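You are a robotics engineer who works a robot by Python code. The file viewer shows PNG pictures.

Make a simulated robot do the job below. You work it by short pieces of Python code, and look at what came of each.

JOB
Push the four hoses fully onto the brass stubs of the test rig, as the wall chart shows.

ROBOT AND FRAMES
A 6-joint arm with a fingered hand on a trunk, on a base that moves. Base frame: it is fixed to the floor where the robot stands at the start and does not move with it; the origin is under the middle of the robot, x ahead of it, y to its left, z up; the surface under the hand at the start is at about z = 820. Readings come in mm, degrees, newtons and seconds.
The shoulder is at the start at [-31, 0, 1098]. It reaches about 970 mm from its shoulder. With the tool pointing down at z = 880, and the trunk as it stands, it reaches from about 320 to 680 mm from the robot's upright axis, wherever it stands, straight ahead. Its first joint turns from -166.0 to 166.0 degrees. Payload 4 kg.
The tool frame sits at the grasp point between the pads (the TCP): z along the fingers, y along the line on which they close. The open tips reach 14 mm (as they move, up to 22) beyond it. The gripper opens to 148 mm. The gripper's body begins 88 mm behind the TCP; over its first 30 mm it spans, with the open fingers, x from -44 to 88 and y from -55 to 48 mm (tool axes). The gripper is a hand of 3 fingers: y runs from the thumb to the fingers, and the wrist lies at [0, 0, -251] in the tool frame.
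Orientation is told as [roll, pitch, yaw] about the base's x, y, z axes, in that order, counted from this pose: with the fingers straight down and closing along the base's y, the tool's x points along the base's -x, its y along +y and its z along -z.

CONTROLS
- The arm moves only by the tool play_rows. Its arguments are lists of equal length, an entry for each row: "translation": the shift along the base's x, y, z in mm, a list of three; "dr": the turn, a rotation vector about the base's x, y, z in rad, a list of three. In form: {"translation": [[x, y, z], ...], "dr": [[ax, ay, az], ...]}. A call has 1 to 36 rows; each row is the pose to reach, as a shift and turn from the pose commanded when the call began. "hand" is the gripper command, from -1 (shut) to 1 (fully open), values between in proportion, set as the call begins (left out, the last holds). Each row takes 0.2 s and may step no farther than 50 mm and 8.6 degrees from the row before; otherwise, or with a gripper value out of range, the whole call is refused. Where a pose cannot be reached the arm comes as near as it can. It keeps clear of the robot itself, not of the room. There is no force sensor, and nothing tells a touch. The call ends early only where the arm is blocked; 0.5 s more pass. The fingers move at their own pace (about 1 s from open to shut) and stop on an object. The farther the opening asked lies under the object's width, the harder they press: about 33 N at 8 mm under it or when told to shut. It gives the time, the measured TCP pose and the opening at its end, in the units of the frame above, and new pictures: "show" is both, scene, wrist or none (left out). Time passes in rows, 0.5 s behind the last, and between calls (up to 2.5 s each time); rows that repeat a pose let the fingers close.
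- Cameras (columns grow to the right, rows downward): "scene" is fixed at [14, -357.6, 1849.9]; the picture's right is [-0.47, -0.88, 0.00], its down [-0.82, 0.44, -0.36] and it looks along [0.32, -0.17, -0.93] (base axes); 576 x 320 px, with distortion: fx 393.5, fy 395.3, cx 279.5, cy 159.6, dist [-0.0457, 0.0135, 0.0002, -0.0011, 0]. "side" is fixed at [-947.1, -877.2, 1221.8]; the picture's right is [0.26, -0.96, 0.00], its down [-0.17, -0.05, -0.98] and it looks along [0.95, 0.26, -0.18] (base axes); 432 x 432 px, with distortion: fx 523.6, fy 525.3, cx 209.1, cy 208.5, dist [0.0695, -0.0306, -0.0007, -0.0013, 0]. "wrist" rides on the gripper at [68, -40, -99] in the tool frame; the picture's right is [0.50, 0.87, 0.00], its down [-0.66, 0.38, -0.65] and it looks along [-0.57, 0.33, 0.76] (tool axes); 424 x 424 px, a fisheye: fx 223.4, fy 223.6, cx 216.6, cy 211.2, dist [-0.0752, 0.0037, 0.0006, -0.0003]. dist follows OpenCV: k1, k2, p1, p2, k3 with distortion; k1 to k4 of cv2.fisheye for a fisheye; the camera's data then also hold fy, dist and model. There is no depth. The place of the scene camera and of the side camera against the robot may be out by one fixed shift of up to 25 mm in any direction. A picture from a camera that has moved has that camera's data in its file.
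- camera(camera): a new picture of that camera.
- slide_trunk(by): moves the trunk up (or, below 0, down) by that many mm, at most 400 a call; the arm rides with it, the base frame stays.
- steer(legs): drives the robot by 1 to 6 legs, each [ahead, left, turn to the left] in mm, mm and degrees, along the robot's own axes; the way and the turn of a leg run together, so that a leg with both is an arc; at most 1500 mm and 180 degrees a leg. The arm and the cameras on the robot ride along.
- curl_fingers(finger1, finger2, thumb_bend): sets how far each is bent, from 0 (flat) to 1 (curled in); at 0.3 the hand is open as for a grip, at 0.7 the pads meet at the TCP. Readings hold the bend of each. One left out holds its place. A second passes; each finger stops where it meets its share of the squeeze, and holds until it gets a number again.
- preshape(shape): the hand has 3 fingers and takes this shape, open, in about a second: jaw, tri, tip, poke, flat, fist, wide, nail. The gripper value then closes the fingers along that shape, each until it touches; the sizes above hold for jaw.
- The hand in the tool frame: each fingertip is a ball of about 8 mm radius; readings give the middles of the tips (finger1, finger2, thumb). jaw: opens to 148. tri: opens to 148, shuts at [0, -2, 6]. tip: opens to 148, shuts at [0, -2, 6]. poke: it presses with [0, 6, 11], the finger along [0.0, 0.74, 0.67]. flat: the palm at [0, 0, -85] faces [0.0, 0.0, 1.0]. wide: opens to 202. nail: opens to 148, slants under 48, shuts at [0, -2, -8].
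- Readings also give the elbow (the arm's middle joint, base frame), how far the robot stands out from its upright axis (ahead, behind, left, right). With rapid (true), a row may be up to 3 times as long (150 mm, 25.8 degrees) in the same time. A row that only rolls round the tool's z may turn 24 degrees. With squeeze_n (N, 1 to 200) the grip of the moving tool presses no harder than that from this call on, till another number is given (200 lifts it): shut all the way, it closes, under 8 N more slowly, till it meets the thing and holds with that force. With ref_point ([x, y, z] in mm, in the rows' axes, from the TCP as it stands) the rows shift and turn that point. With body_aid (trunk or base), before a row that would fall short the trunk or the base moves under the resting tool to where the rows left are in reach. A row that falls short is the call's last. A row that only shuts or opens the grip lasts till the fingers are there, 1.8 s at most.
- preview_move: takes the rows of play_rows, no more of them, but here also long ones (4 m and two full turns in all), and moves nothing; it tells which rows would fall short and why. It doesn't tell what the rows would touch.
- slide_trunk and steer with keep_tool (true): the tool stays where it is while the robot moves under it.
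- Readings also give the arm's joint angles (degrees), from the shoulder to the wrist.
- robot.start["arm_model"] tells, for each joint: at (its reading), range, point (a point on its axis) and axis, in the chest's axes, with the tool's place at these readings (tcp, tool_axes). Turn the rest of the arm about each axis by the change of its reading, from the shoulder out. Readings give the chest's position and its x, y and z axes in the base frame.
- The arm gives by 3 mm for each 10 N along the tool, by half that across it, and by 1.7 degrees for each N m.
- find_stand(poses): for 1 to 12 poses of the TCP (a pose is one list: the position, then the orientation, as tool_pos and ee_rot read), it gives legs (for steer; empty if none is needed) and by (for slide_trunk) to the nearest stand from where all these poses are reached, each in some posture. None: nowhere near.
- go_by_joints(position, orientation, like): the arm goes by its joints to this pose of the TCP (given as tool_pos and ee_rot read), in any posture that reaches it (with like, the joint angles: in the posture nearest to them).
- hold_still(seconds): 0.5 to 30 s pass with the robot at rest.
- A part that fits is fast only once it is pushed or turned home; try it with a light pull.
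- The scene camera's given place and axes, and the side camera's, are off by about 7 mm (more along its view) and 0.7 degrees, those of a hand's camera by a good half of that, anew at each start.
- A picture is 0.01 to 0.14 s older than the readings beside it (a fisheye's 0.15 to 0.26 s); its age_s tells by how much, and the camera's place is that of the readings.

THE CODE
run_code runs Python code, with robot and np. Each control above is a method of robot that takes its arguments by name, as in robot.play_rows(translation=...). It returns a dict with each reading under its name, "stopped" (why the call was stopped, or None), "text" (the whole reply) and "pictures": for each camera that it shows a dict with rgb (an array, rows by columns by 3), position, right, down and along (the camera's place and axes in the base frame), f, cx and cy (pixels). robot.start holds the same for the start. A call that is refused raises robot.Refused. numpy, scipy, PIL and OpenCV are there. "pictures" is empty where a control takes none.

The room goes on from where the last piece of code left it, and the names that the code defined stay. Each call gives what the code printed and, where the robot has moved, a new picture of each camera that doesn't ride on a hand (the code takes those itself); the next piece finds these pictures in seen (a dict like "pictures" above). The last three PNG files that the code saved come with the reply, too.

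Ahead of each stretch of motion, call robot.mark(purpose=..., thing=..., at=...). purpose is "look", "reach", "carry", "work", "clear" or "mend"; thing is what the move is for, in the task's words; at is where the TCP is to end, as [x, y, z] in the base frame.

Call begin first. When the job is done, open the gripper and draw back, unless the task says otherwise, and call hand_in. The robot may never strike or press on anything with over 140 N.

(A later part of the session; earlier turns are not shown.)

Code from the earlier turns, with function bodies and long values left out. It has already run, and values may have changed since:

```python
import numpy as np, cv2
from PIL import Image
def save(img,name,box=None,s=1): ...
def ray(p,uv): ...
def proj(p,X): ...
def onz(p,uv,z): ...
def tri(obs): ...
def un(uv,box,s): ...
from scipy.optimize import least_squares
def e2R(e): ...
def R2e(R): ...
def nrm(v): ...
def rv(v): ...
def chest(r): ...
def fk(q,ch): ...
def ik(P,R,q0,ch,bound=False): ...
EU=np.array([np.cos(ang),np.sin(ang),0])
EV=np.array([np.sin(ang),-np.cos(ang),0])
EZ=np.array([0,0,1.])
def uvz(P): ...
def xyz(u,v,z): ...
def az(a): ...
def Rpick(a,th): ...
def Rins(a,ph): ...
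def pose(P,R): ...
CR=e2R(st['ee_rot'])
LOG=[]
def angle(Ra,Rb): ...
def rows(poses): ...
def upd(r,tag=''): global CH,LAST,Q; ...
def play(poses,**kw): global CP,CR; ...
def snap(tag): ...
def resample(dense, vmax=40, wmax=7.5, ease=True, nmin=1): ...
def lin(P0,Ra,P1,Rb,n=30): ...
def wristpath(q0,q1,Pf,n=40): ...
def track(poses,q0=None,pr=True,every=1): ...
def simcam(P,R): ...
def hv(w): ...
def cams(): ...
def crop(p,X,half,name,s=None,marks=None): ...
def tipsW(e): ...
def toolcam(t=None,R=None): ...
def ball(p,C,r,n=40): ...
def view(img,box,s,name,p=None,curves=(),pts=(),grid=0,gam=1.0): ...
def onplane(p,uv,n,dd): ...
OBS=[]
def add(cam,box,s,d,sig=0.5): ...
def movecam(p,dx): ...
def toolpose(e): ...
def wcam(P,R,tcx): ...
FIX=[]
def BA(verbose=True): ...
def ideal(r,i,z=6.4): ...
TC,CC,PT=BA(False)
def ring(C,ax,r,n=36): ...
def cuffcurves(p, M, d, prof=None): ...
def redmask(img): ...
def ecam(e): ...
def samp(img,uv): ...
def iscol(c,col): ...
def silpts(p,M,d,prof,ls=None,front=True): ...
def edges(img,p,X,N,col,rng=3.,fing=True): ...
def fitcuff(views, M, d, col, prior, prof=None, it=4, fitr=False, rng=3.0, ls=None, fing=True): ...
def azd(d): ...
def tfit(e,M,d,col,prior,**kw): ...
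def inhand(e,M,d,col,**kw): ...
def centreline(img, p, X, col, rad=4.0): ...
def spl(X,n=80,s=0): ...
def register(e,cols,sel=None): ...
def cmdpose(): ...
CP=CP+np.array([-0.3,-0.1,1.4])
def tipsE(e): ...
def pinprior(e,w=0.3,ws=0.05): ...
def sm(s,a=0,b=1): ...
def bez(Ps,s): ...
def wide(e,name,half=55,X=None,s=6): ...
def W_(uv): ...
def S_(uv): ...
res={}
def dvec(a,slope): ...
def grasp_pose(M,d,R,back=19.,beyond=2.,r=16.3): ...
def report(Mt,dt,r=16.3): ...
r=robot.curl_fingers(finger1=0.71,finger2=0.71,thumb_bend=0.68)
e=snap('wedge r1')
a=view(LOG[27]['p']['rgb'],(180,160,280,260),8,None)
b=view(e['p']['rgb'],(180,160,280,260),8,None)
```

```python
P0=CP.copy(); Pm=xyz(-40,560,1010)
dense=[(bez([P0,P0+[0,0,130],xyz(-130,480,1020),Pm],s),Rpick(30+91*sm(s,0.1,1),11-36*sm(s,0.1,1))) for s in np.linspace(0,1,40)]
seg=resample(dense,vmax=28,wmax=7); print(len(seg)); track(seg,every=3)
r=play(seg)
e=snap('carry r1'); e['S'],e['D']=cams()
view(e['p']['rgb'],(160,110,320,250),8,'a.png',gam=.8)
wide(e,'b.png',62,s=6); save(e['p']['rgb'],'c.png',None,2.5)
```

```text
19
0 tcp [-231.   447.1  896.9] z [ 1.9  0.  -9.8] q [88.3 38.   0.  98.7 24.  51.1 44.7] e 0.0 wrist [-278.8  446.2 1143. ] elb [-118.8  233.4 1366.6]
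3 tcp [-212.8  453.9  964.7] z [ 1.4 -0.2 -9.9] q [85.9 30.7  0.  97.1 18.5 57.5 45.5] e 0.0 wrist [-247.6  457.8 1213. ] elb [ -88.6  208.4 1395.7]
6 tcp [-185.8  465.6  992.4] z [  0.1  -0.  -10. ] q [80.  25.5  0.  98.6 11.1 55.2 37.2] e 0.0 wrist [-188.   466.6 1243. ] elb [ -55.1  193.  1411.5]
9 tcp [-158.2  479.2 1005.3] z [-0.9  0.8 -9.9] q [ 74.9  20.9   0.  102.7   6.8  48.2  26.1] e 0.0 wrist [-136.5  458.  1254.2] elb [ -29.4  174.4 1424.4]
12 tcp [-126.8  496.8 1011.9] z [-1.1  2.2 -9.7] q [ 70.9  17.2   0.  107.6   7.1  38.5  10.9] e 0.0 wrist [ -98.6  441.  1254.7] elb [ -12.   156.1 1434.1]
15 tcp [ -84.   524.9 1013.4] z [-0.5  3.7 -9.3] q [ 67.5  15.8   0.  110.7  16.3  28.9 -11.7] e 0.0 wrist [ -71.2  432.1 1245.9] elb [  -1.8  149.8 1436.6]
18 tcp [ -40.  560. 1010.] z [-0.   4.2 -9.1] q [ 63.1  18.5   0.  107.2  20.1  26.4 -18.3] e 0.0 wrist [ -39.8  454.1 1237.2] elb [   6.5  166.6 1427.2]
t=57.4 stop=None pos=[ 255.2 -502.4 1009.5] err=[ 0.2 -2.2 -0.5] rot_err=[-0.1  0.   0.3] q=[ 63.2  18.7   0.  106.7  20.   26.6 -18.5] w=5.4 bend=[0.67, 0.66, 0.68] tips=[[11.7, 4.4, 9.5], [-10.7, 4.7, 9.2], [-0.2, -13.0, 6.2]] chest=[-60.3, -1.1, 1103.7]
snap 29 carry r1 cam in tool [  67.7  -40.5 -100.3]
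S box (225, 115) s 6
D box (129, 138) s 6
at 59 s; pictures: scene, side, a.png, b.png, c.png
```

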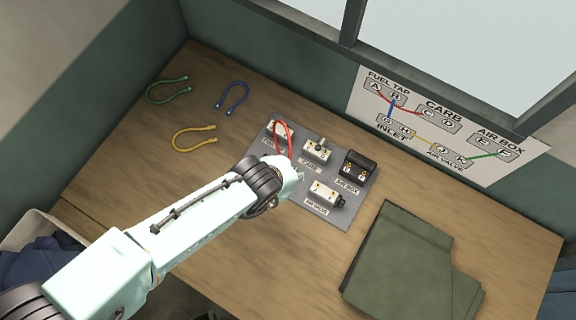

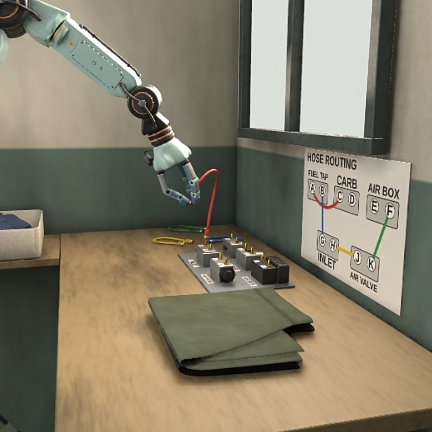

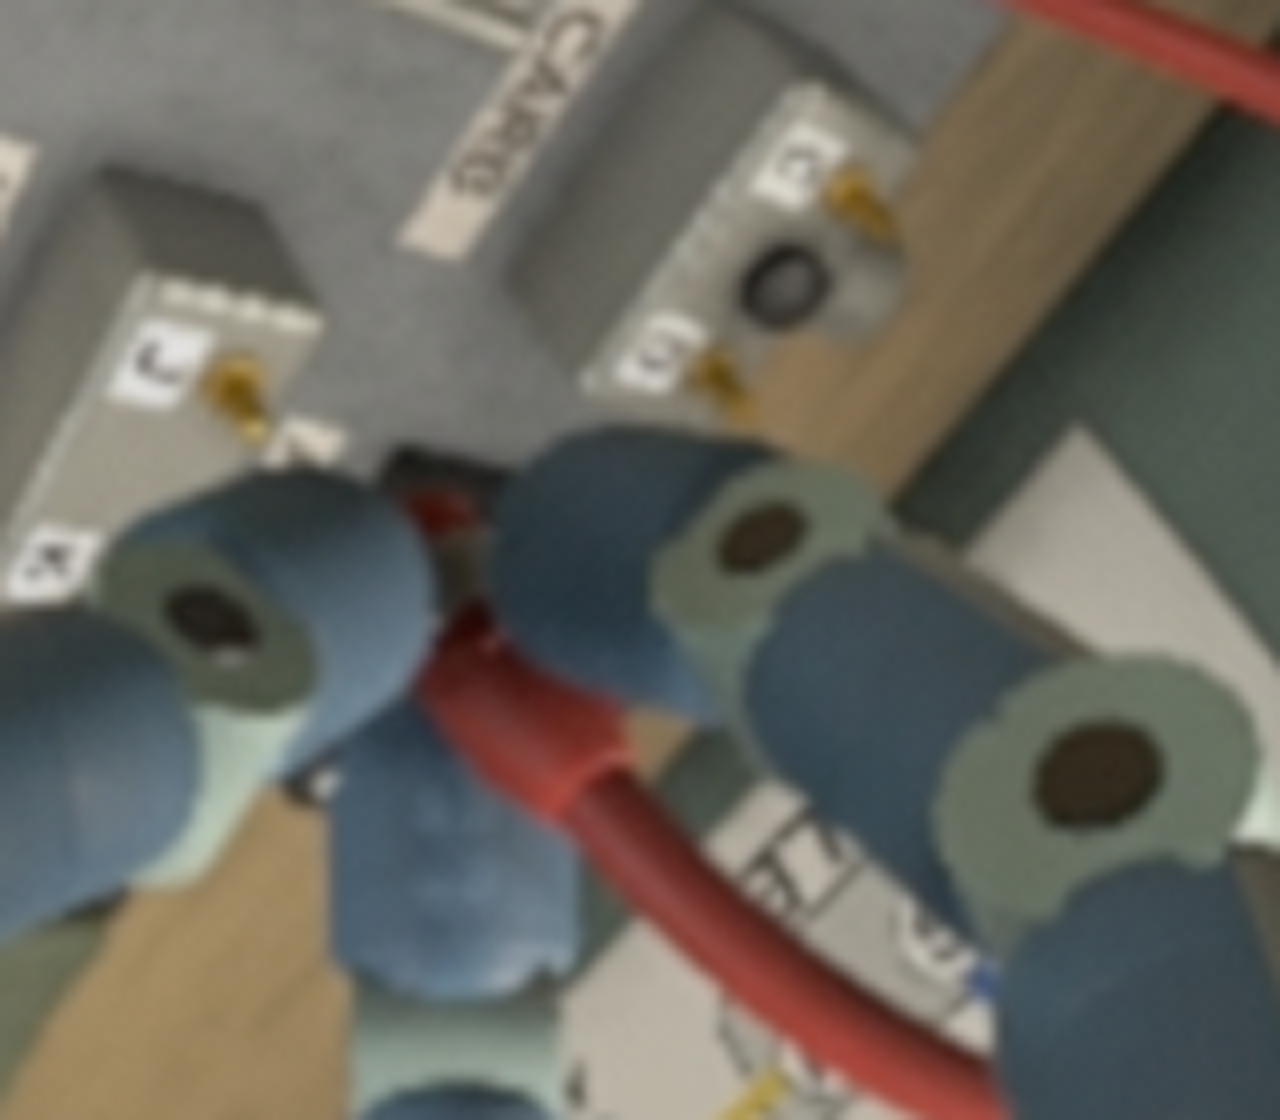

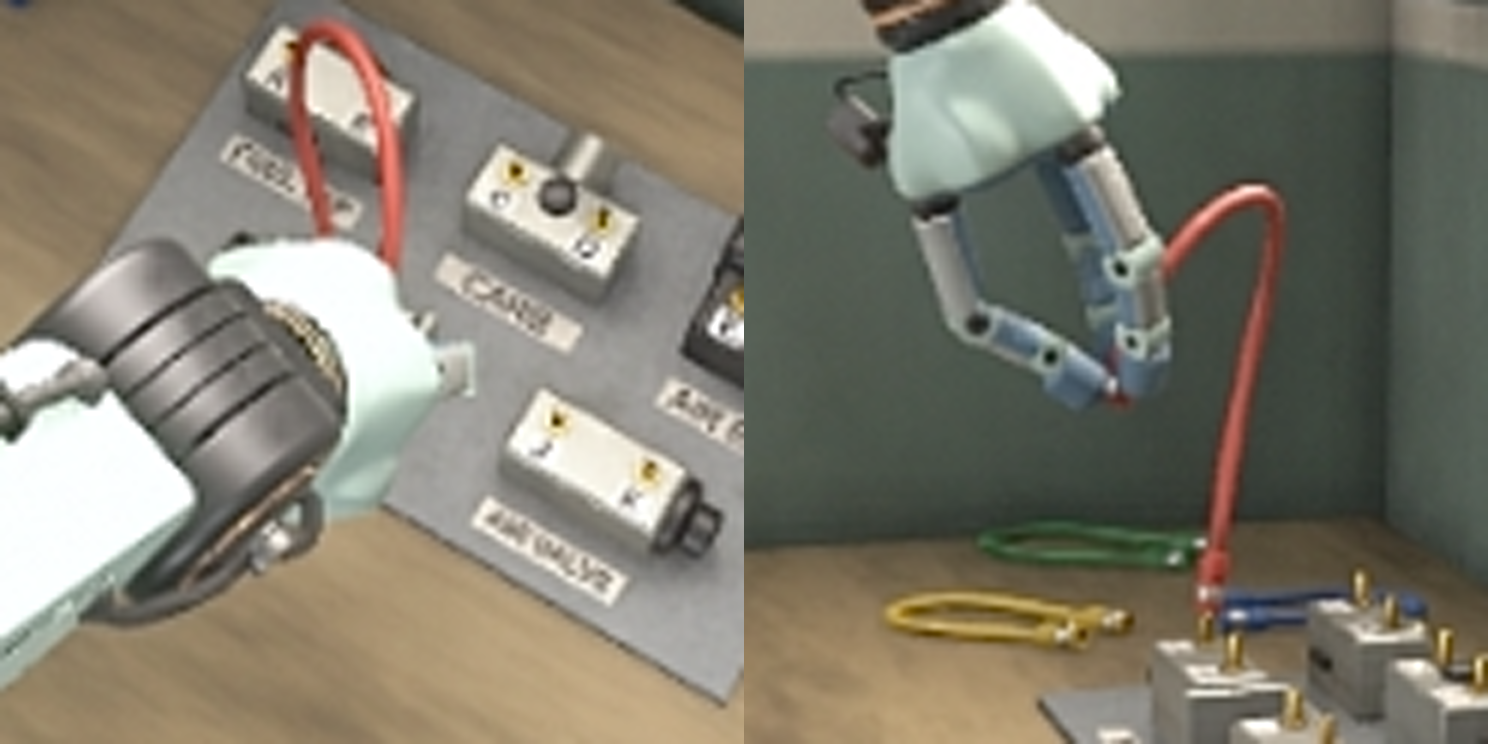

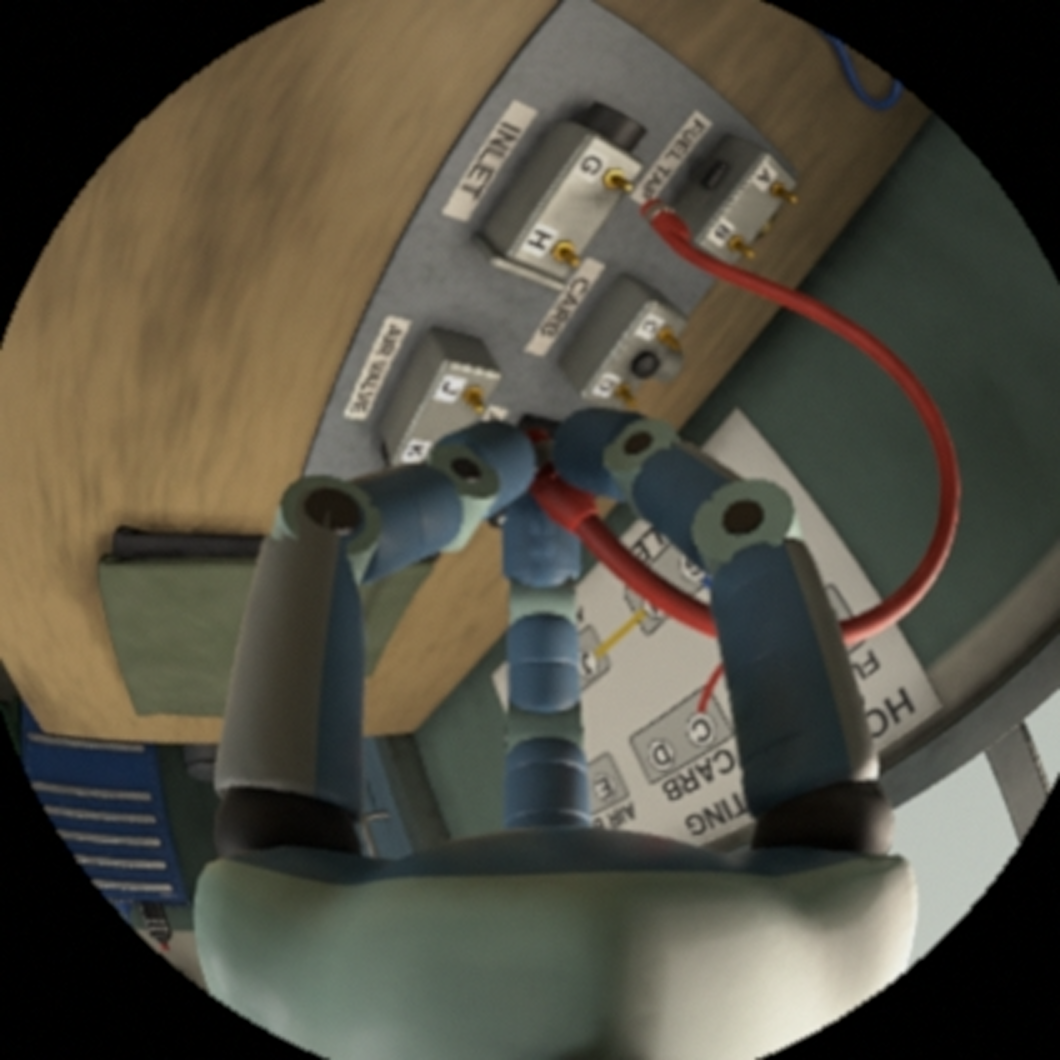

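```python
e=LOG[25]; c=ecam(e)
Mx,dx,E=fitcuff([(e['p']['rgb'],c)],*res['r2b'],'r',lambda M_,d_:[(M_[2]-823.3)/.1,(d_[2]+np.sin(np.radians(34)))/.02],rng=5,ls=[1,2.5,11,12,15,16,17,18])
ls=np.arange(.5,36,1.)
X,N=silpts(c,Mx,dx,[(0,5.5),(24,5.5),(30,4),(50,4)],ls,front=False)
E=edges(e['p']['rgb'],c,X,N,'r',rng=4,fing=True); rr={}
for i,q,n in E:
    u0=proj(c,X[i]); u1=proj(c,X[i]+N[i]); rr.setdefault(i//2,[]).append(np.interp(ls[i//2],[0,24,30,50],[5.5,5.5,4,4])+((q-u0)@n)/((u1-u0)@n))
print([(ls[k],round(float(np.mean(v)),2)) for k,v in rr.items() if len(v)==2])
view(e['p']['rgb'],(225,105,305,170),14,'a.png',c,[(ring(Mx-dx*l,dx,r),1) for l,r in [(0,6.3),(4,6.5),(10,6.5),(14,6.3),(26,4.7)]]);
e=LOG[29]
view(e['p']['rgb'],(170,35,330,185),8,'b.png',gam=.8)
view(e['p']['rgb'],(195,160,255,225),18,'c.png',gam=.55);
```

```text
fit: edges [23] rms 0.25 px r 6.30
[(np.float64(0.5), 6.2), (np.float64(1.5), 6.2), (np.float64(2.5), 6.22), (np.float64(9.5), 4.59), (np.float64(10.5), 5.93), (np.float64(11.5), 6.12), (np.float64(12.5), 6.12), (np.float64(13.5), 6.18), (np.float64(14.5), 6.17), (np.float64(15.5), 6.16), (np.float64(16.5), 6.11), (np.float64(17.5), 6.1), (np.float64(18.5), 6.1), (np.float64(19.5), 6.11), (np.float64(20.5), 6.1), (np.float64(21.5), 5.95), (np.float64(22.5), 5.61), (np.float64(23.5), 5.26), (np.float64(24.5), 4.96), (np.float64(25.5), 4.59), (np.float64(26.5), 4.27), (np.float64(27.5), 3.77), (np.float64(28.5), 3.59), (np.float64(29.5), 3.59), (np.float64(30.5), 3.57), (np.float64(31.5), 3.49), (np.float64(32.5), 3.41), (np.float64(33.5), 3.28), (np.float64(34.5), 3.09), (np.float64(35.5), 2.87)]
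at 59 s; pictures: a.png, b.png, c.png
```

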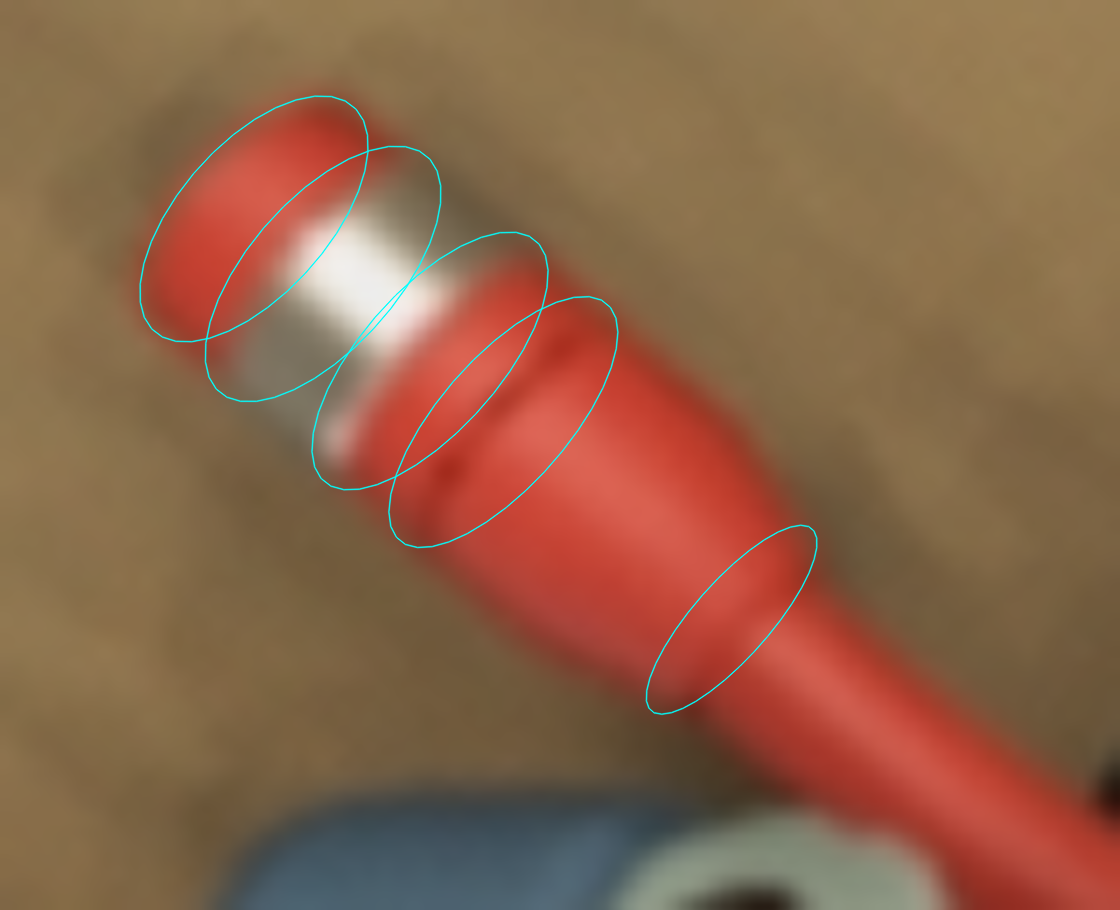

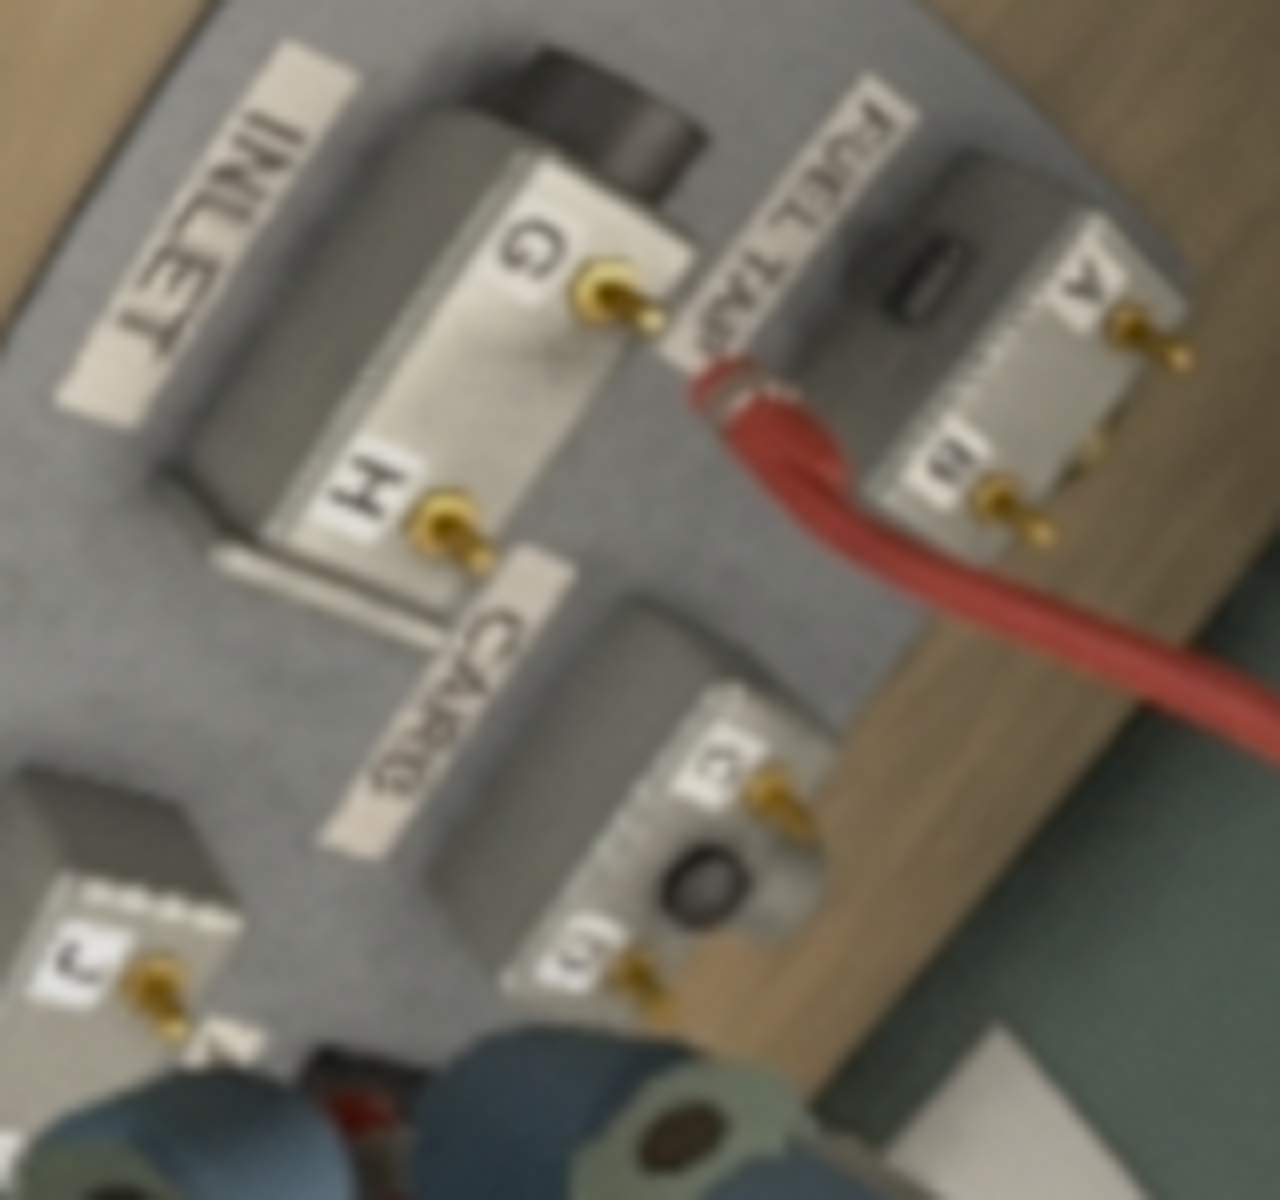

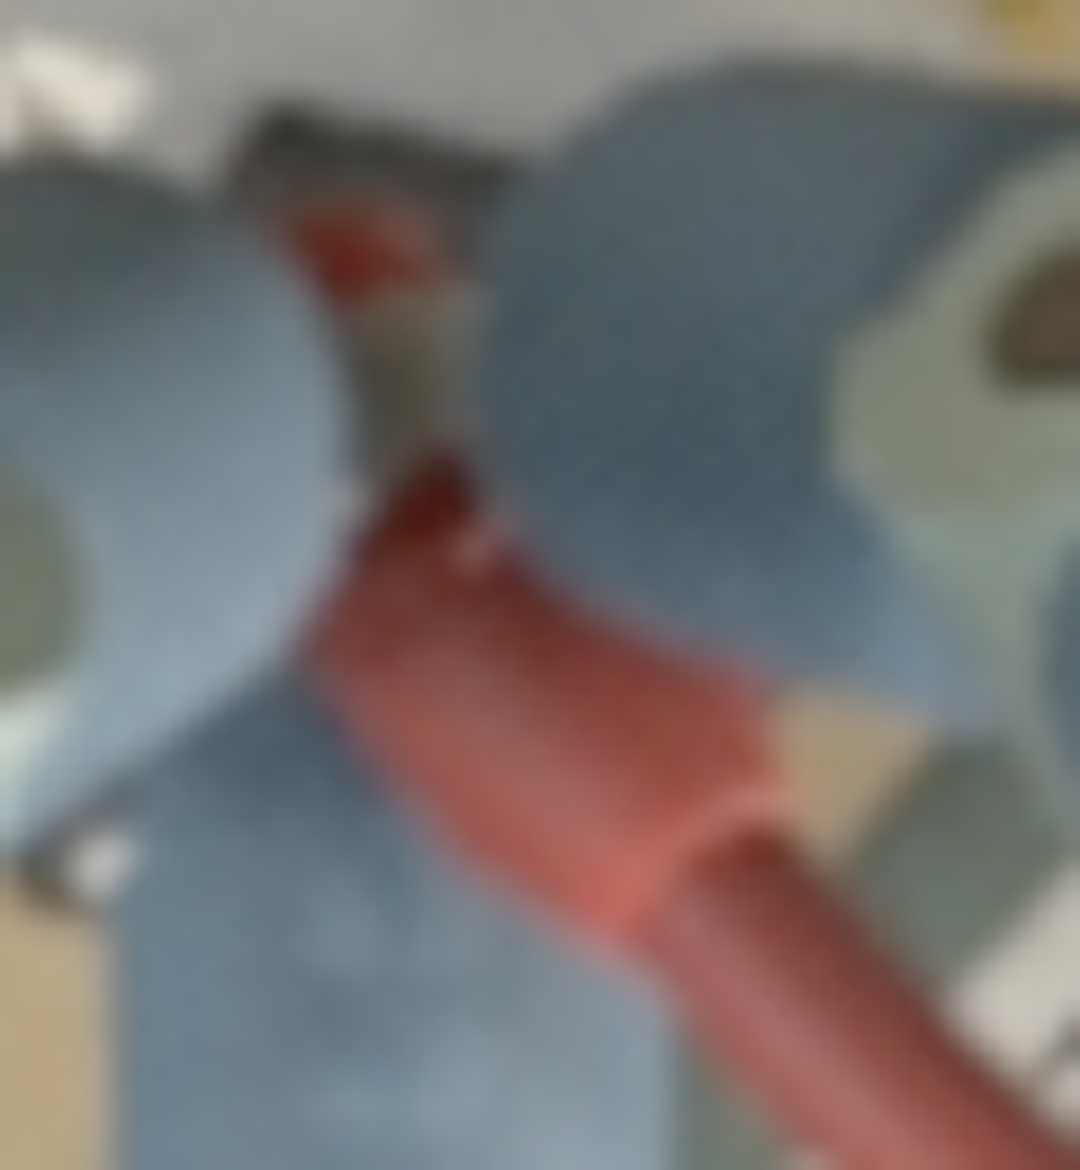

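```python
CPROF=[(0,6.2),(5,6.2),(11,6.15),(21,6.1),(26.5,4.4)]
def cuffpts(p,M,d,neck=True):
    L=np.array([a for a,b in CPROF]); Rr=np.array([b for a,b in CPROF])
    v=nrm(M-10*d-p['position']); s=nrm(np.cross(d,v)); w=np.cross(s,d); w=-w*np.sign(w@v)  # w faces the camera
    X=[];N=[];K=[]
    for l in [1,2.2,3.4,12.5,13.5,14.5,15.5,16.5,17.5,18.5,19.5,20.5,22,23,24,25]:
        for sg in (1,-1): X.append(M-d*l+sg*s*np.interp(l,L,Rr)); N.append(sg*s); K.append(('sil',l))
    if neck:
        for l in (29.5,31,32.5):
            for sg in (1,-1): X.append(M-d*l+sg*s*3.55); N.append(sg*s); K.append(('neck',l))
    front=d@v<0   # mouth face seen
    for l,r,sgn,nm,ww in ((0,6.2,1,'mouth',-w if front else w),(5,6.45 if not front else 6.3,-1,'b1',w),(11,6.3 if not front else 6.45,1,'b2',w)):
        for a in np.radians(np.arange(-70,71,10)):
            q=ww*np.cos(a)+s*np.sin(a); T=-ww*np.sin(a)+s*np.cos(a); n=nrm(np.cross(T,v))
            dd=d-v*(d@v); X.append(M-d*l+q*r); N.append(n*np.sign(n@dd)*sgn); K.append((nm,l))
    return np.array(X),np.array(N),K
def edges2(img,p,X,N,K,col,rng,allowf):
    u=proj(p,X); n=proj(p,X+N*.3)-u; n/=np.linalg.norm(n,axis=1,keepdims=True)
    t=np.arange(-rng-2,rng+2.01,.25); pr=samp(img,u[:,None]+n[:,None]*t[None,:,None]); out=[]
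    r,g,b=pr[...,0],pr[...,1],pr[...,2]
    F={'r':r-g,'y':(r+g)/2-b,'g':g-(r+b)/2,'b':b-(r+g)/2}[col]
    for i in range(len(u)):
        f=F[i]; gr=f[:-6]-f[6:]; js=np.arange(5,len(gr)-5); sc=gr[js]*np.exp(-(t[js+3]/rng)**2/2); j=js[np.argmax(sc)]+3
        ci=pr[i,j-7:j-4].mean(0); co=pr[i,j+5:j+8].mean(0)
        if not iscol(ci,col) or iscol(co,col): continue
        if iscol(co,'f') and not allowf(X[i],K[i],u[i]): continue
        fi=f[j-7:j-4].mean(); fo=f[j+5:j+8].mean(); a=(f-fo)/(fi-fo+1e-9)
        ks=[k for k in range(j-5,j+5) if a[k]>=.5>a[k+1]]
        if not ks or fi-fo<8: continue
        k=ks[0]; te=t[k]+.25*(a[k]-.5)/(a[k]-a[k+1]); out.append((i,u[i]+n[i]*te,n[i]))
    return out
def fit2(views,M,d,col,prior,it=5,rng=3.,allowf=lambda X,K,u:False,neck=True,quiet=False):
    M=np.array(M,float); d=nrm(d)
    for k in range(it):
        E=[];KK=[]
        for img,p in views:
            X,N,K=cuffpts(p,M,d,neck); E.append(edges2(img,p,X,N,K,col,rng if k<it-2 else 1.5,allowf)); KK.append(K)
        a=nrm(np.cross(d,[.3,.5,.8])); b=np.cross(d,a)
        mk=lambda x:(M+x[:3],nrm(d+a*x[3]/30+b*x[4]/30))
        def f(x):
            Mx,dx=mk(x); r=[]
            for (img,p),Ev,K in zip(views,E,KK):
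                u=proj(p,cuffpts(p,Mx,dx,neck)[0]); r+=[((u[i]-q)@n)/(.7 if K[i][0]=='neck' else .35) for i,q,n in Ev]
            return np.r_[r,prior(Mx,dx),x*3e-2]
        s=least_squares(f,np.zeros(5),loss='soft_l1'); M,d=mk(s.x)
    n=sum(map(len,E))
    if not quiet: print('fit2:',[{k:sum(K[i][0]==k for i,_,_ in Ev) for k in ('sil','neck','mouth','b1','b2')} for Ev,K in zip(E,KK)],'rms %.2f'%(0.35*np.sqrt(np.mean(s.fun[:n]**2)) if n else -1))
    return M,d,E
def cuffcurves(p,M,d,prof=None):
    s=nrm(np.cross(d,M-10*d-p['position']))
    return [(ring(M-d*l,d,r),1) for l,r in ((0,6.2),(11,6.3),(26.5,4.4))]+[np.array([M-d*l+sg*s*r for l,r in CPROF]) for sg in (1,-1)]
def inhand(e,M,d,col,name=None,x0=None,rng=3.):
    t=e['tips']; xm=(t[0,0]+t[1,0])/2 if x0 is None else x0; mid=(t[0]+t[1])/2
    def pr(M,d):
        ax=M-d*((M-mid)@d); return [(ax[0]-xm)/.25,d[0]/.12]
    def af(X,K,u):
        return K[0] in('sil','neck') and K[1]>15 and X[0]-(M[0]-d[0]*K[1])<0
    M,d,E=fit2([(e['p']['rgb'],TC)],M,d,col,pr,allowf=af,rng=rng)
    n=nrm(np.cross([1,0,0],d)); n=n*np.sign(n[1]); q=M-mid; qt=t[2]-M
    print('mouth',np.round(M,2).tolist(),'phi %.1f side %.1f back %.1f beyond %.1f | thumb back %.1f dist %.1f'%(np.degrees(np.arctan2(-d[1],d[2])),np.degrees(np.arcsin(d[0])),q@d,-q@n,-qt@d,np.linalg.norm(qt-d*(qt@d))))
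    if name:
        im=view(e['p']['rgb'],(185,145,265,230),12,None,TC,cuffcurves(TC,M,d),gam=.6)
        for i,q,n in E[0]: cv2.circle(im,tuple(int(x) for x in np.round((q-[185,145]+.5)*12-.5)),3,(255,255,0),-1)
        Image.fromarray(im).save(name)
    return M,d
for i in (26,27,28): inhand(LOG[i],[0,-5,18],[0,-.55,.83],'r')
Mt,dt=inhand(LOG[29],[0,-7,20],[0,-.64,.77],'r','a.png')
e=LOG[29]; Pe,Re=toolpose(e)
view(e['D']['rgb'],(170,180,225,250),14,'b.png',CC['D'],cuffcurves(CC['D'],Pe+Re@Mt,Re@dt)+[(ball(CC['D'],t,8),2) for t in tipsE(e)],gam=.7);
```

```text
fit2: [{'sil': 19, 'neck': 6, 'mouth': 6, 'b1': 4, 'b2': 11}] rms 0.21
mouth [-0.99, -3.16, 17.67] phi 34.2 side 0.2 back 15.6 beyond -0.0 | thumb back 6.5 dist 15.9
fit2: [{'sil': 18, 'neck': 6, 'mouth': 6, 'b1': 3, 'b2': 3}] rms 0.29
mouth [-0.45, -1.45, 17.99] phi 30.9 side 2.2 back 14.9 beyond -0.7 | thumb back 8.7 dist 13.0
fit2: [{'sil': 18, 'neck': 6, 'mouth': 6, 'b1': 4, 'b2': 10}] rms 0.28
mouth [-1.12, -4.86, 20.93] phi 35.0 side -1.7 back 15.4 beyond 0.9 | thumb back 7.1 dist 15.0
fit2: [{'sil': 14, 'neck': 6, 'mouth': 5, 'b1': 4, 'b2': 2}] rms 0.24
mouth [-0.12, -5.75, 19.95] phi 36.7 side -1.8 back 14.7 beyond 1.9 | thumb back 6.7 dist 14.0
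at 59 s; pictures: a.png, b.png
```

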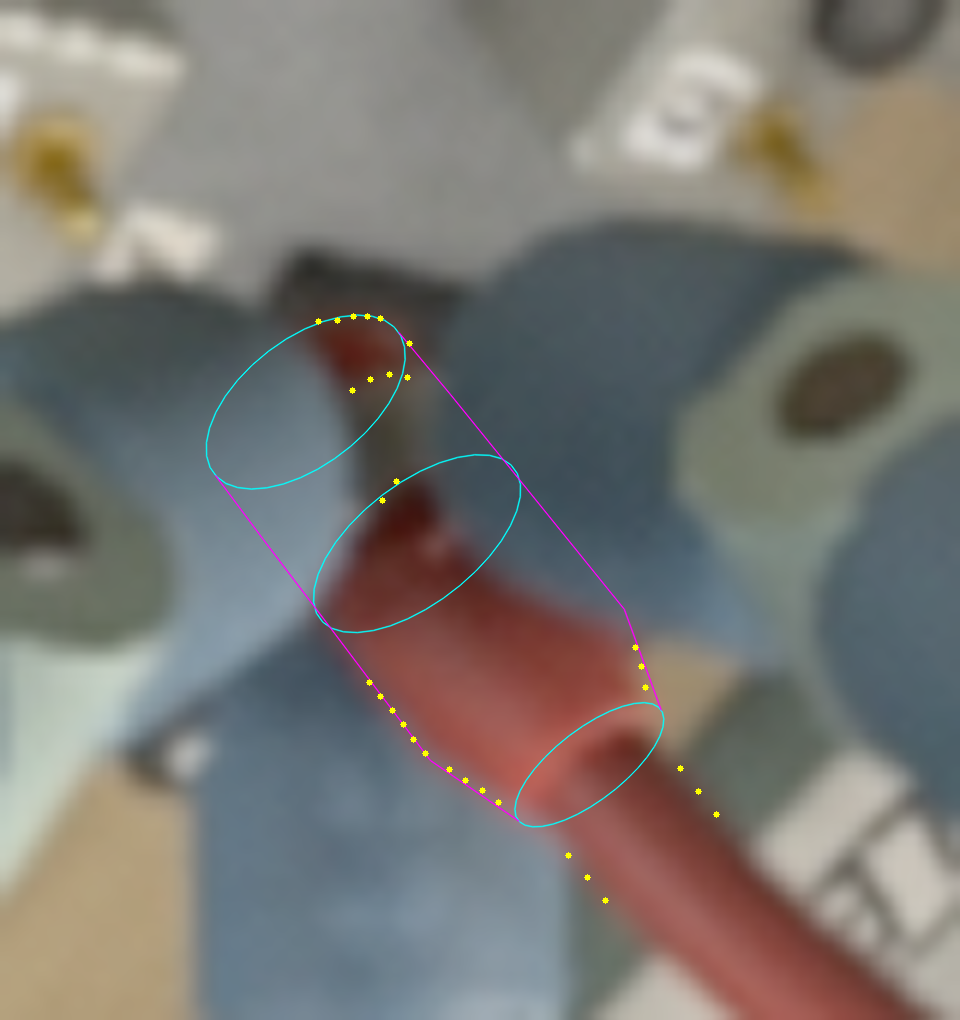

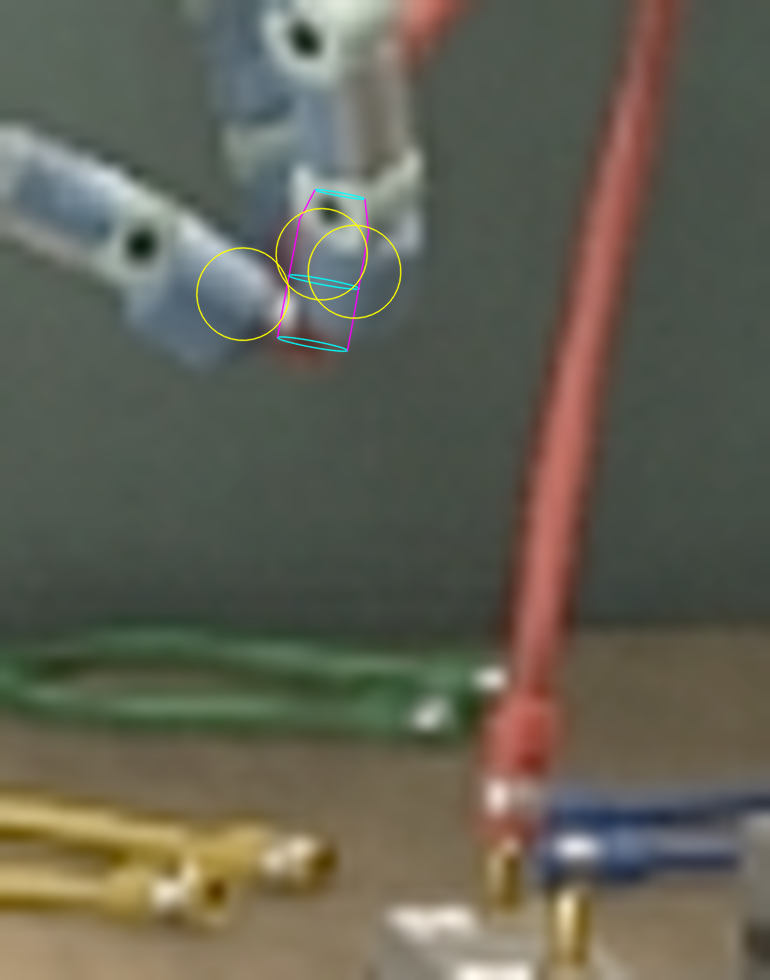

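```python
add(29,(170,35),8,dict(G=(651,319),H=(486,562),A=(1181,357),B=(1045,535),C=(815,838),D=(667,1008),J=(174,1031)),.4)
add(24,(0,0),2.5,dict(pl4=(711,94)),.7); add(27,(0,0),2,dict(pl4=(595,92)),.7)
Pe,Re=toolpose(LOG[29]); FIX.append(('D',Pe+Re@Mt,un((308,358),(170,180),14),.3))
P17,R17=toolpose(LOG[17]); FIX.append(('D',P17+R17@LOG[17]['tips'][1],un((132,679),(100,185),14),.4))
TC,CC,PT=BA(False)
print('TC',TC['position'])
for k in 'ABCDEFGHJK': print(k,uvz(PT[k]),[(o[0],np.round(proj(CC[o[0]],PT[k])-o[2],1).tolist()) for o in OBS if o[1]==k and o[0]==29])
print(uvz(PT['pl1']),uvz(PT['pl4']),[np.round(proj(CC[c],Xw)-uv,1).tolist() for c,Xw,uv,sg in FIX])
c=CC[29]
col=dict(G=(604,291),H=(442,524),A=(1128,326),B=(994,498),C=(770,795),D=(632,970),J=(153,984))
for k,v in col.items():
    uv=un(v,(170,35),8); zs=np.arange(855,875,.1); er=[np.linalg.norm(proj(c,np.r_[PT[k][:2],z])-uv) for z in zs]; print(k,round(zs[np.argmin(er)],1),round(min(er),2),end=' | ')
e=LOG[29]
X,er=tri([(c,un((722,390),(170,35),8)),(CC['D'],un((508,838),(170,180),14))]); B,er2=tri([(c,un((808,478),(170,35),8)),(CC['D'],un((527,690),(170,180),14))])
print('\nfree',uvz(X),er,uvz(B),er2,'tcp',uvz(Pe))
Mf,df,E=fit2([(e['p']['rgb'],c),(e['D']['rgb'],CC['D'])],X,X-B,'r',lambda M,d:[0.],rng=2); print(uvz(Mf),uvz(df)*10)
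Mt,dt=inhand(LOG[29],Mt,dt,'r')
```

```text
TC [  69.7  -42.4 -102.5]
A [ 83.4 708.9 882. ] [(29, [0.1, 0.0])]
B [ 39.7 709.4 881.9] [(29, [-0.1, -0.0])]
C [-30.5 709.9 882. ] [(29, [-0.3, -0.3])]
D [-73.9 709.4 881.9] [(29, [0.2, 0.9])]
E [-144.8  710.   881.9] []
F [-188.3  709.6  882. ] []
G [ 30.7 620.1 881.9] [(29, [-0.0, -0.1])]
H [-12.5 620.7 882. ] [(29, [-0.1, -0.5])]
J [-101.8  619.7  881.9] [(29, [0.1, -0.0])]
K [-145.4  620.6  881.9] []
[116.7 564.5 825.2] [-222.   562.7  825.3] [[-0.2, 0.1], [-0.4, 0.6], [-0.7, 1.4], [0.2, -0.1], [-0.2, 0.4], [-0.4, 0.1], [0.1, -0.5], [0.3, -0.1]]
G 868.6 0.02 | H 868.3 0.63 | A 868.1 0.03 | B 867.8 0.05 | C 868.3 0.4 | D 868.0 0.27 | J 869.7 0.05 | 
free [ 27.6 625.3 887.2] [array([-4.6, -3.3]), array([ 1.8, -1.5])] [ 24.2 625.8 914.8] [array([-3. , -2.2]), array([ 1., -1.])] tcp [ -41.1  561.7 1010.3]
fit2: [{'sil': 9, 'neck': 6, 'mouth': 0, 'b1': 0, 'b2': 0}, {'sil': 27, 'neck': 6, 'mouth': 6, 'b1': 6, 'b2': 15}] rms 0.37
[ 25.8 619.2 885.6] [-0.1 -1.6 -9.9]
fit2: [{'sil': 14, 'neck': 6, 'mouth': 5, 'b1': 4, 'b2': 2}] rms 0.19
mouth [0.28, -6.56, 19.37] phi 38.4 side -0.9 back 14.8 beyond 2.5 | thumb back 6.3 dist 13.2
at 59 s; pictures: none, as the robot has not moved
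```

```python
P0=CP.copy(); Pm=xyz(7,690,1015); Rm=Rpick(135,-38)
L=lin(P0,CR,Pm,Rm)
dense=[(bez([P0,P0+[0,0,35],Pm+[0,0,15],Pm],s),L[i][1]) for i,s in enumerate(np.linspace(0,1,30))]
n=11; seg=[dense[int(round(29*sm(k/n)))] for k in range(1,n+1)]; track(seg,every=5)
r=play(seg)
r=robot.hold_still(seconds=1.0); upd(r)
def look(tag):
    e=snap(tag); e['S'],e['D']=cams(); return e
e=look('over A')
wide(e,'b.png',55,X=xyz(50,700,950),s=7); save(e['p']['rgb'],'c.png',None,2.5)
Mt,dt=inhand(e,Mt,dt,'r')
```

```text
0 tcp [ -39.8  560.5 1013.4] z [ 0.   4.3 -9. ] q [ 63.3  18.2   0.  107.3  20.9  26.4 -19.5] e 0.0 wrist [ -40.8  452.7 1239.8] elb [   6.2  164.4 1428.3]
5 tcp [ -12.9  635.1 1030.7] z [ 0.8  5.3 -8.5] q [ 61.9  24.3   0.   96.3  29.6  25.9 -31.5] e 0.0 wrist [ -32.   502.9 1242.9] elb [   5.3  198.8 1407.2]
10 tcp [   7.  690. 1015.] z [ 1.5  6.  -7.9] q [ 61.1  31.5   0.   89.2  44.1  23.1 -49.5] e 0.0 wrist [ -30.1  540.2 1212.6] elb [   2.7  236.1 1377.9]
t=61.5 stop=None pos=[ 362.5 -588.1 1016.4] err=[ 0.1 -0.9  1.4] rot_err=[ 0.1  0.2 -0.2] q=[ 61.1  31.6   0.   88.8  43.3  23.1 -48.5] w=4.7 bend=[0.67, 0.66, 0.68] tips=[[12.6, 3.3, 8.9], [-10.7, 4.7, 9.2], [-0.2, -13.0, 6.2]] chest=[-60.1, -1.2, 1103.8]
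t=62.9 stop=None pos=[ 362.3 -587.8 1016.6] err=[-0.1 -0.6  1.6] rot_err=[-0.1 -0.1 -0.3] q=[ 61.1  31.5   0.   88.8  43.4  23.1 -48.6] w=4.7 bend=[0.67, 0.66, 0.68] tips=[[12.6, 3.3, 8.9], [-10.7, 4.7, 9.2], [-0.2, -13.0, 6.2]] chest=[-60.2, -1.1, 1103.8]
snap 30 over A cam in tool [ 67.9 -40.1 -99.2]
S box (228, 65) s 7
D box (177, 156) s 7
fit2: [{'sil': 13, 'neck': 6, 'mouth': 6, 'b1': 3, 'b2': 2}] rms 0.18
mouth [-0.23, -5.14, 19.93] phi 30.3 side -4.3 back 14.1 beyond 2.4 | thumb back 7.9 dist 13.7
at 63 s; pictures: scene, side, b.png, c.png
```

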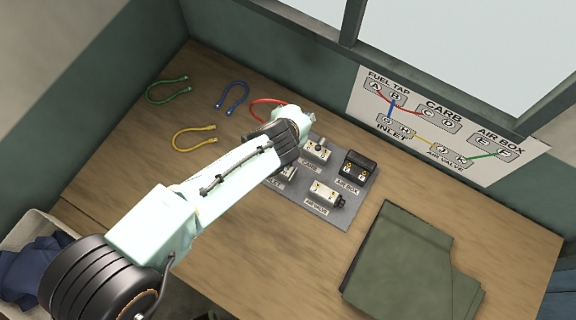

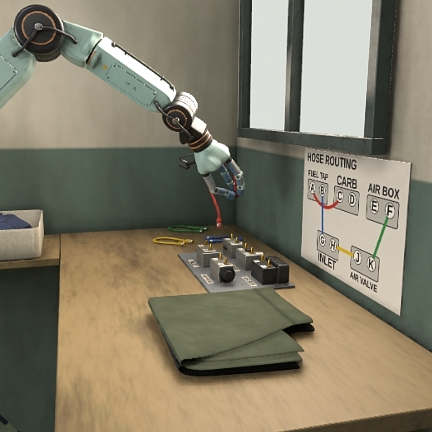

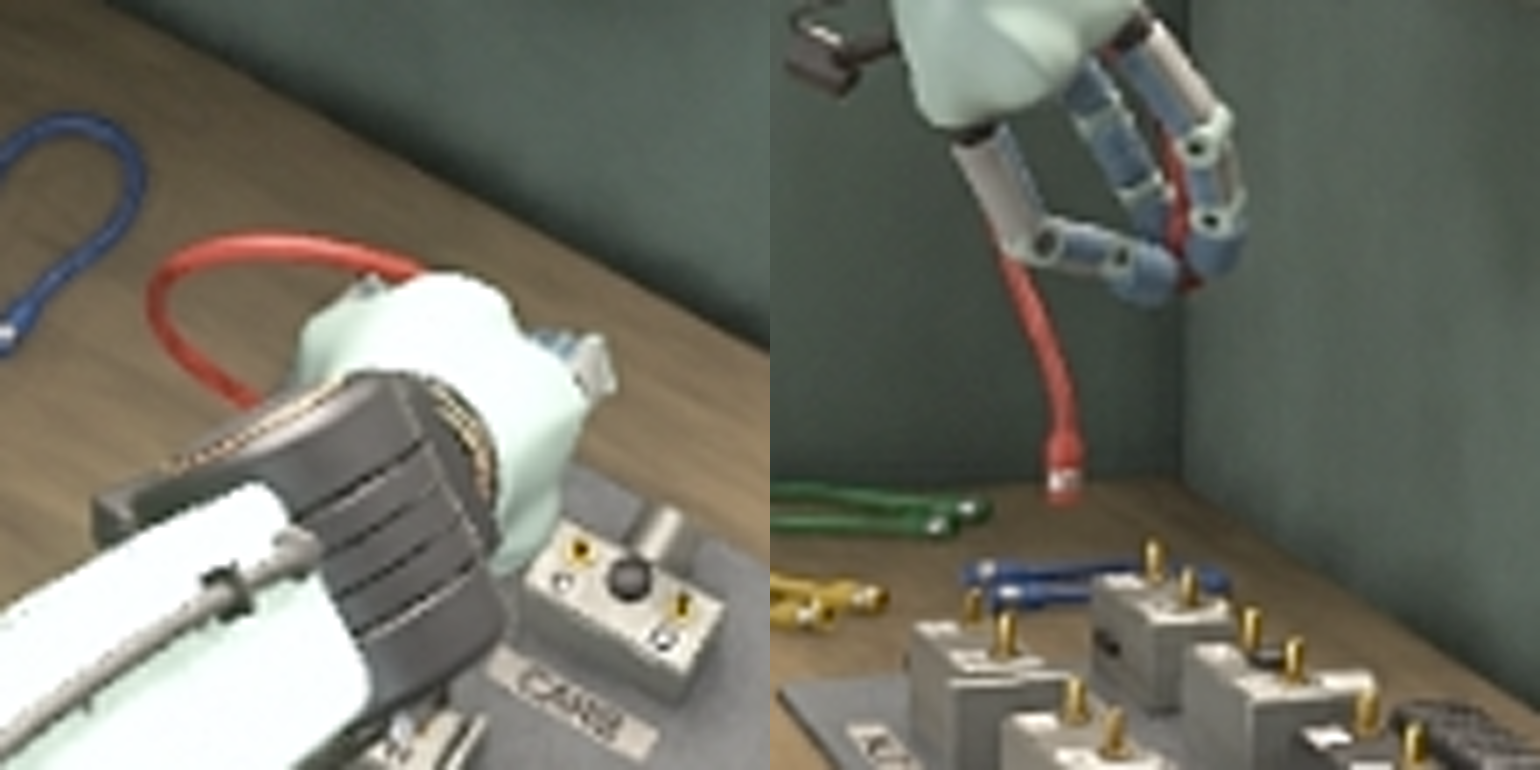

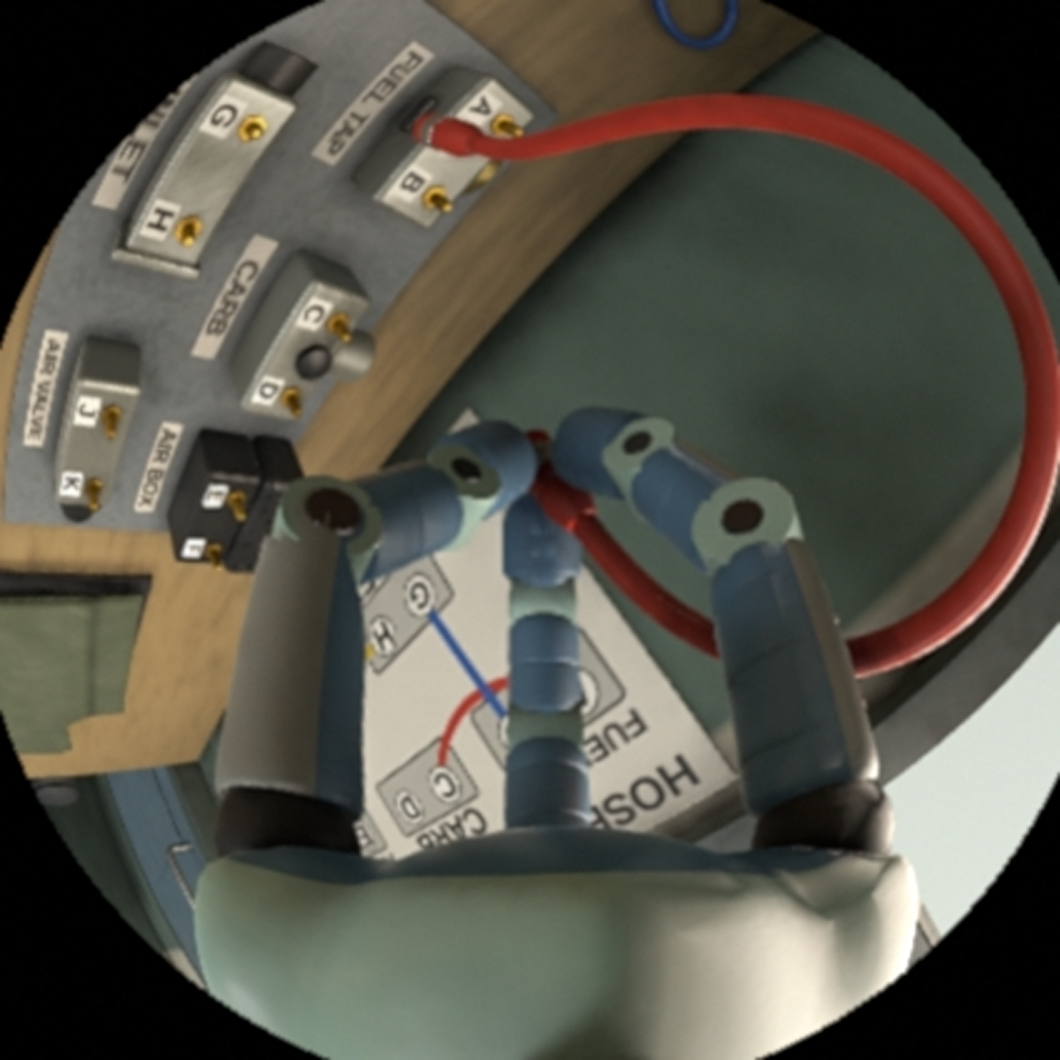

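```python
e=LOG[30]
view(e['p']['rgb'],(15,20,225,240),6,'a.png',gam=.8)
def ortho(img,c,u0,v0,z,hu,hv_,res=.25):
    us=np.arange(hu,-hu-1e-6,-res); vs=np.arange(hv_,-hv_-1e-6,-res); U,Vv=np.meshgrid(us+u0,vs+v0)
    X=U[...,None]*EU+Vv[...,None]*EV+z*EZ; uv=proj(c,X.reshape(-1,3)).reshape(U.shape+(2,)).astype(np.float32)
    return cv2.remap(img,uv[...,0],uv[...,1],cv2.INTER_CUBIC)
Image.fromarray(ortho(e['p']['rgb'],ecam(e),-50,665,865,160,70,.25)).save('b.png')
Image.fromarray(ortho(LOG[29]['p']['rgb'],ecam(LOG[29]),-50,665,865,160,70,.25)).save('c.png')
```

```text
at 63 s; pictures: a.png, b.png, c.png
```

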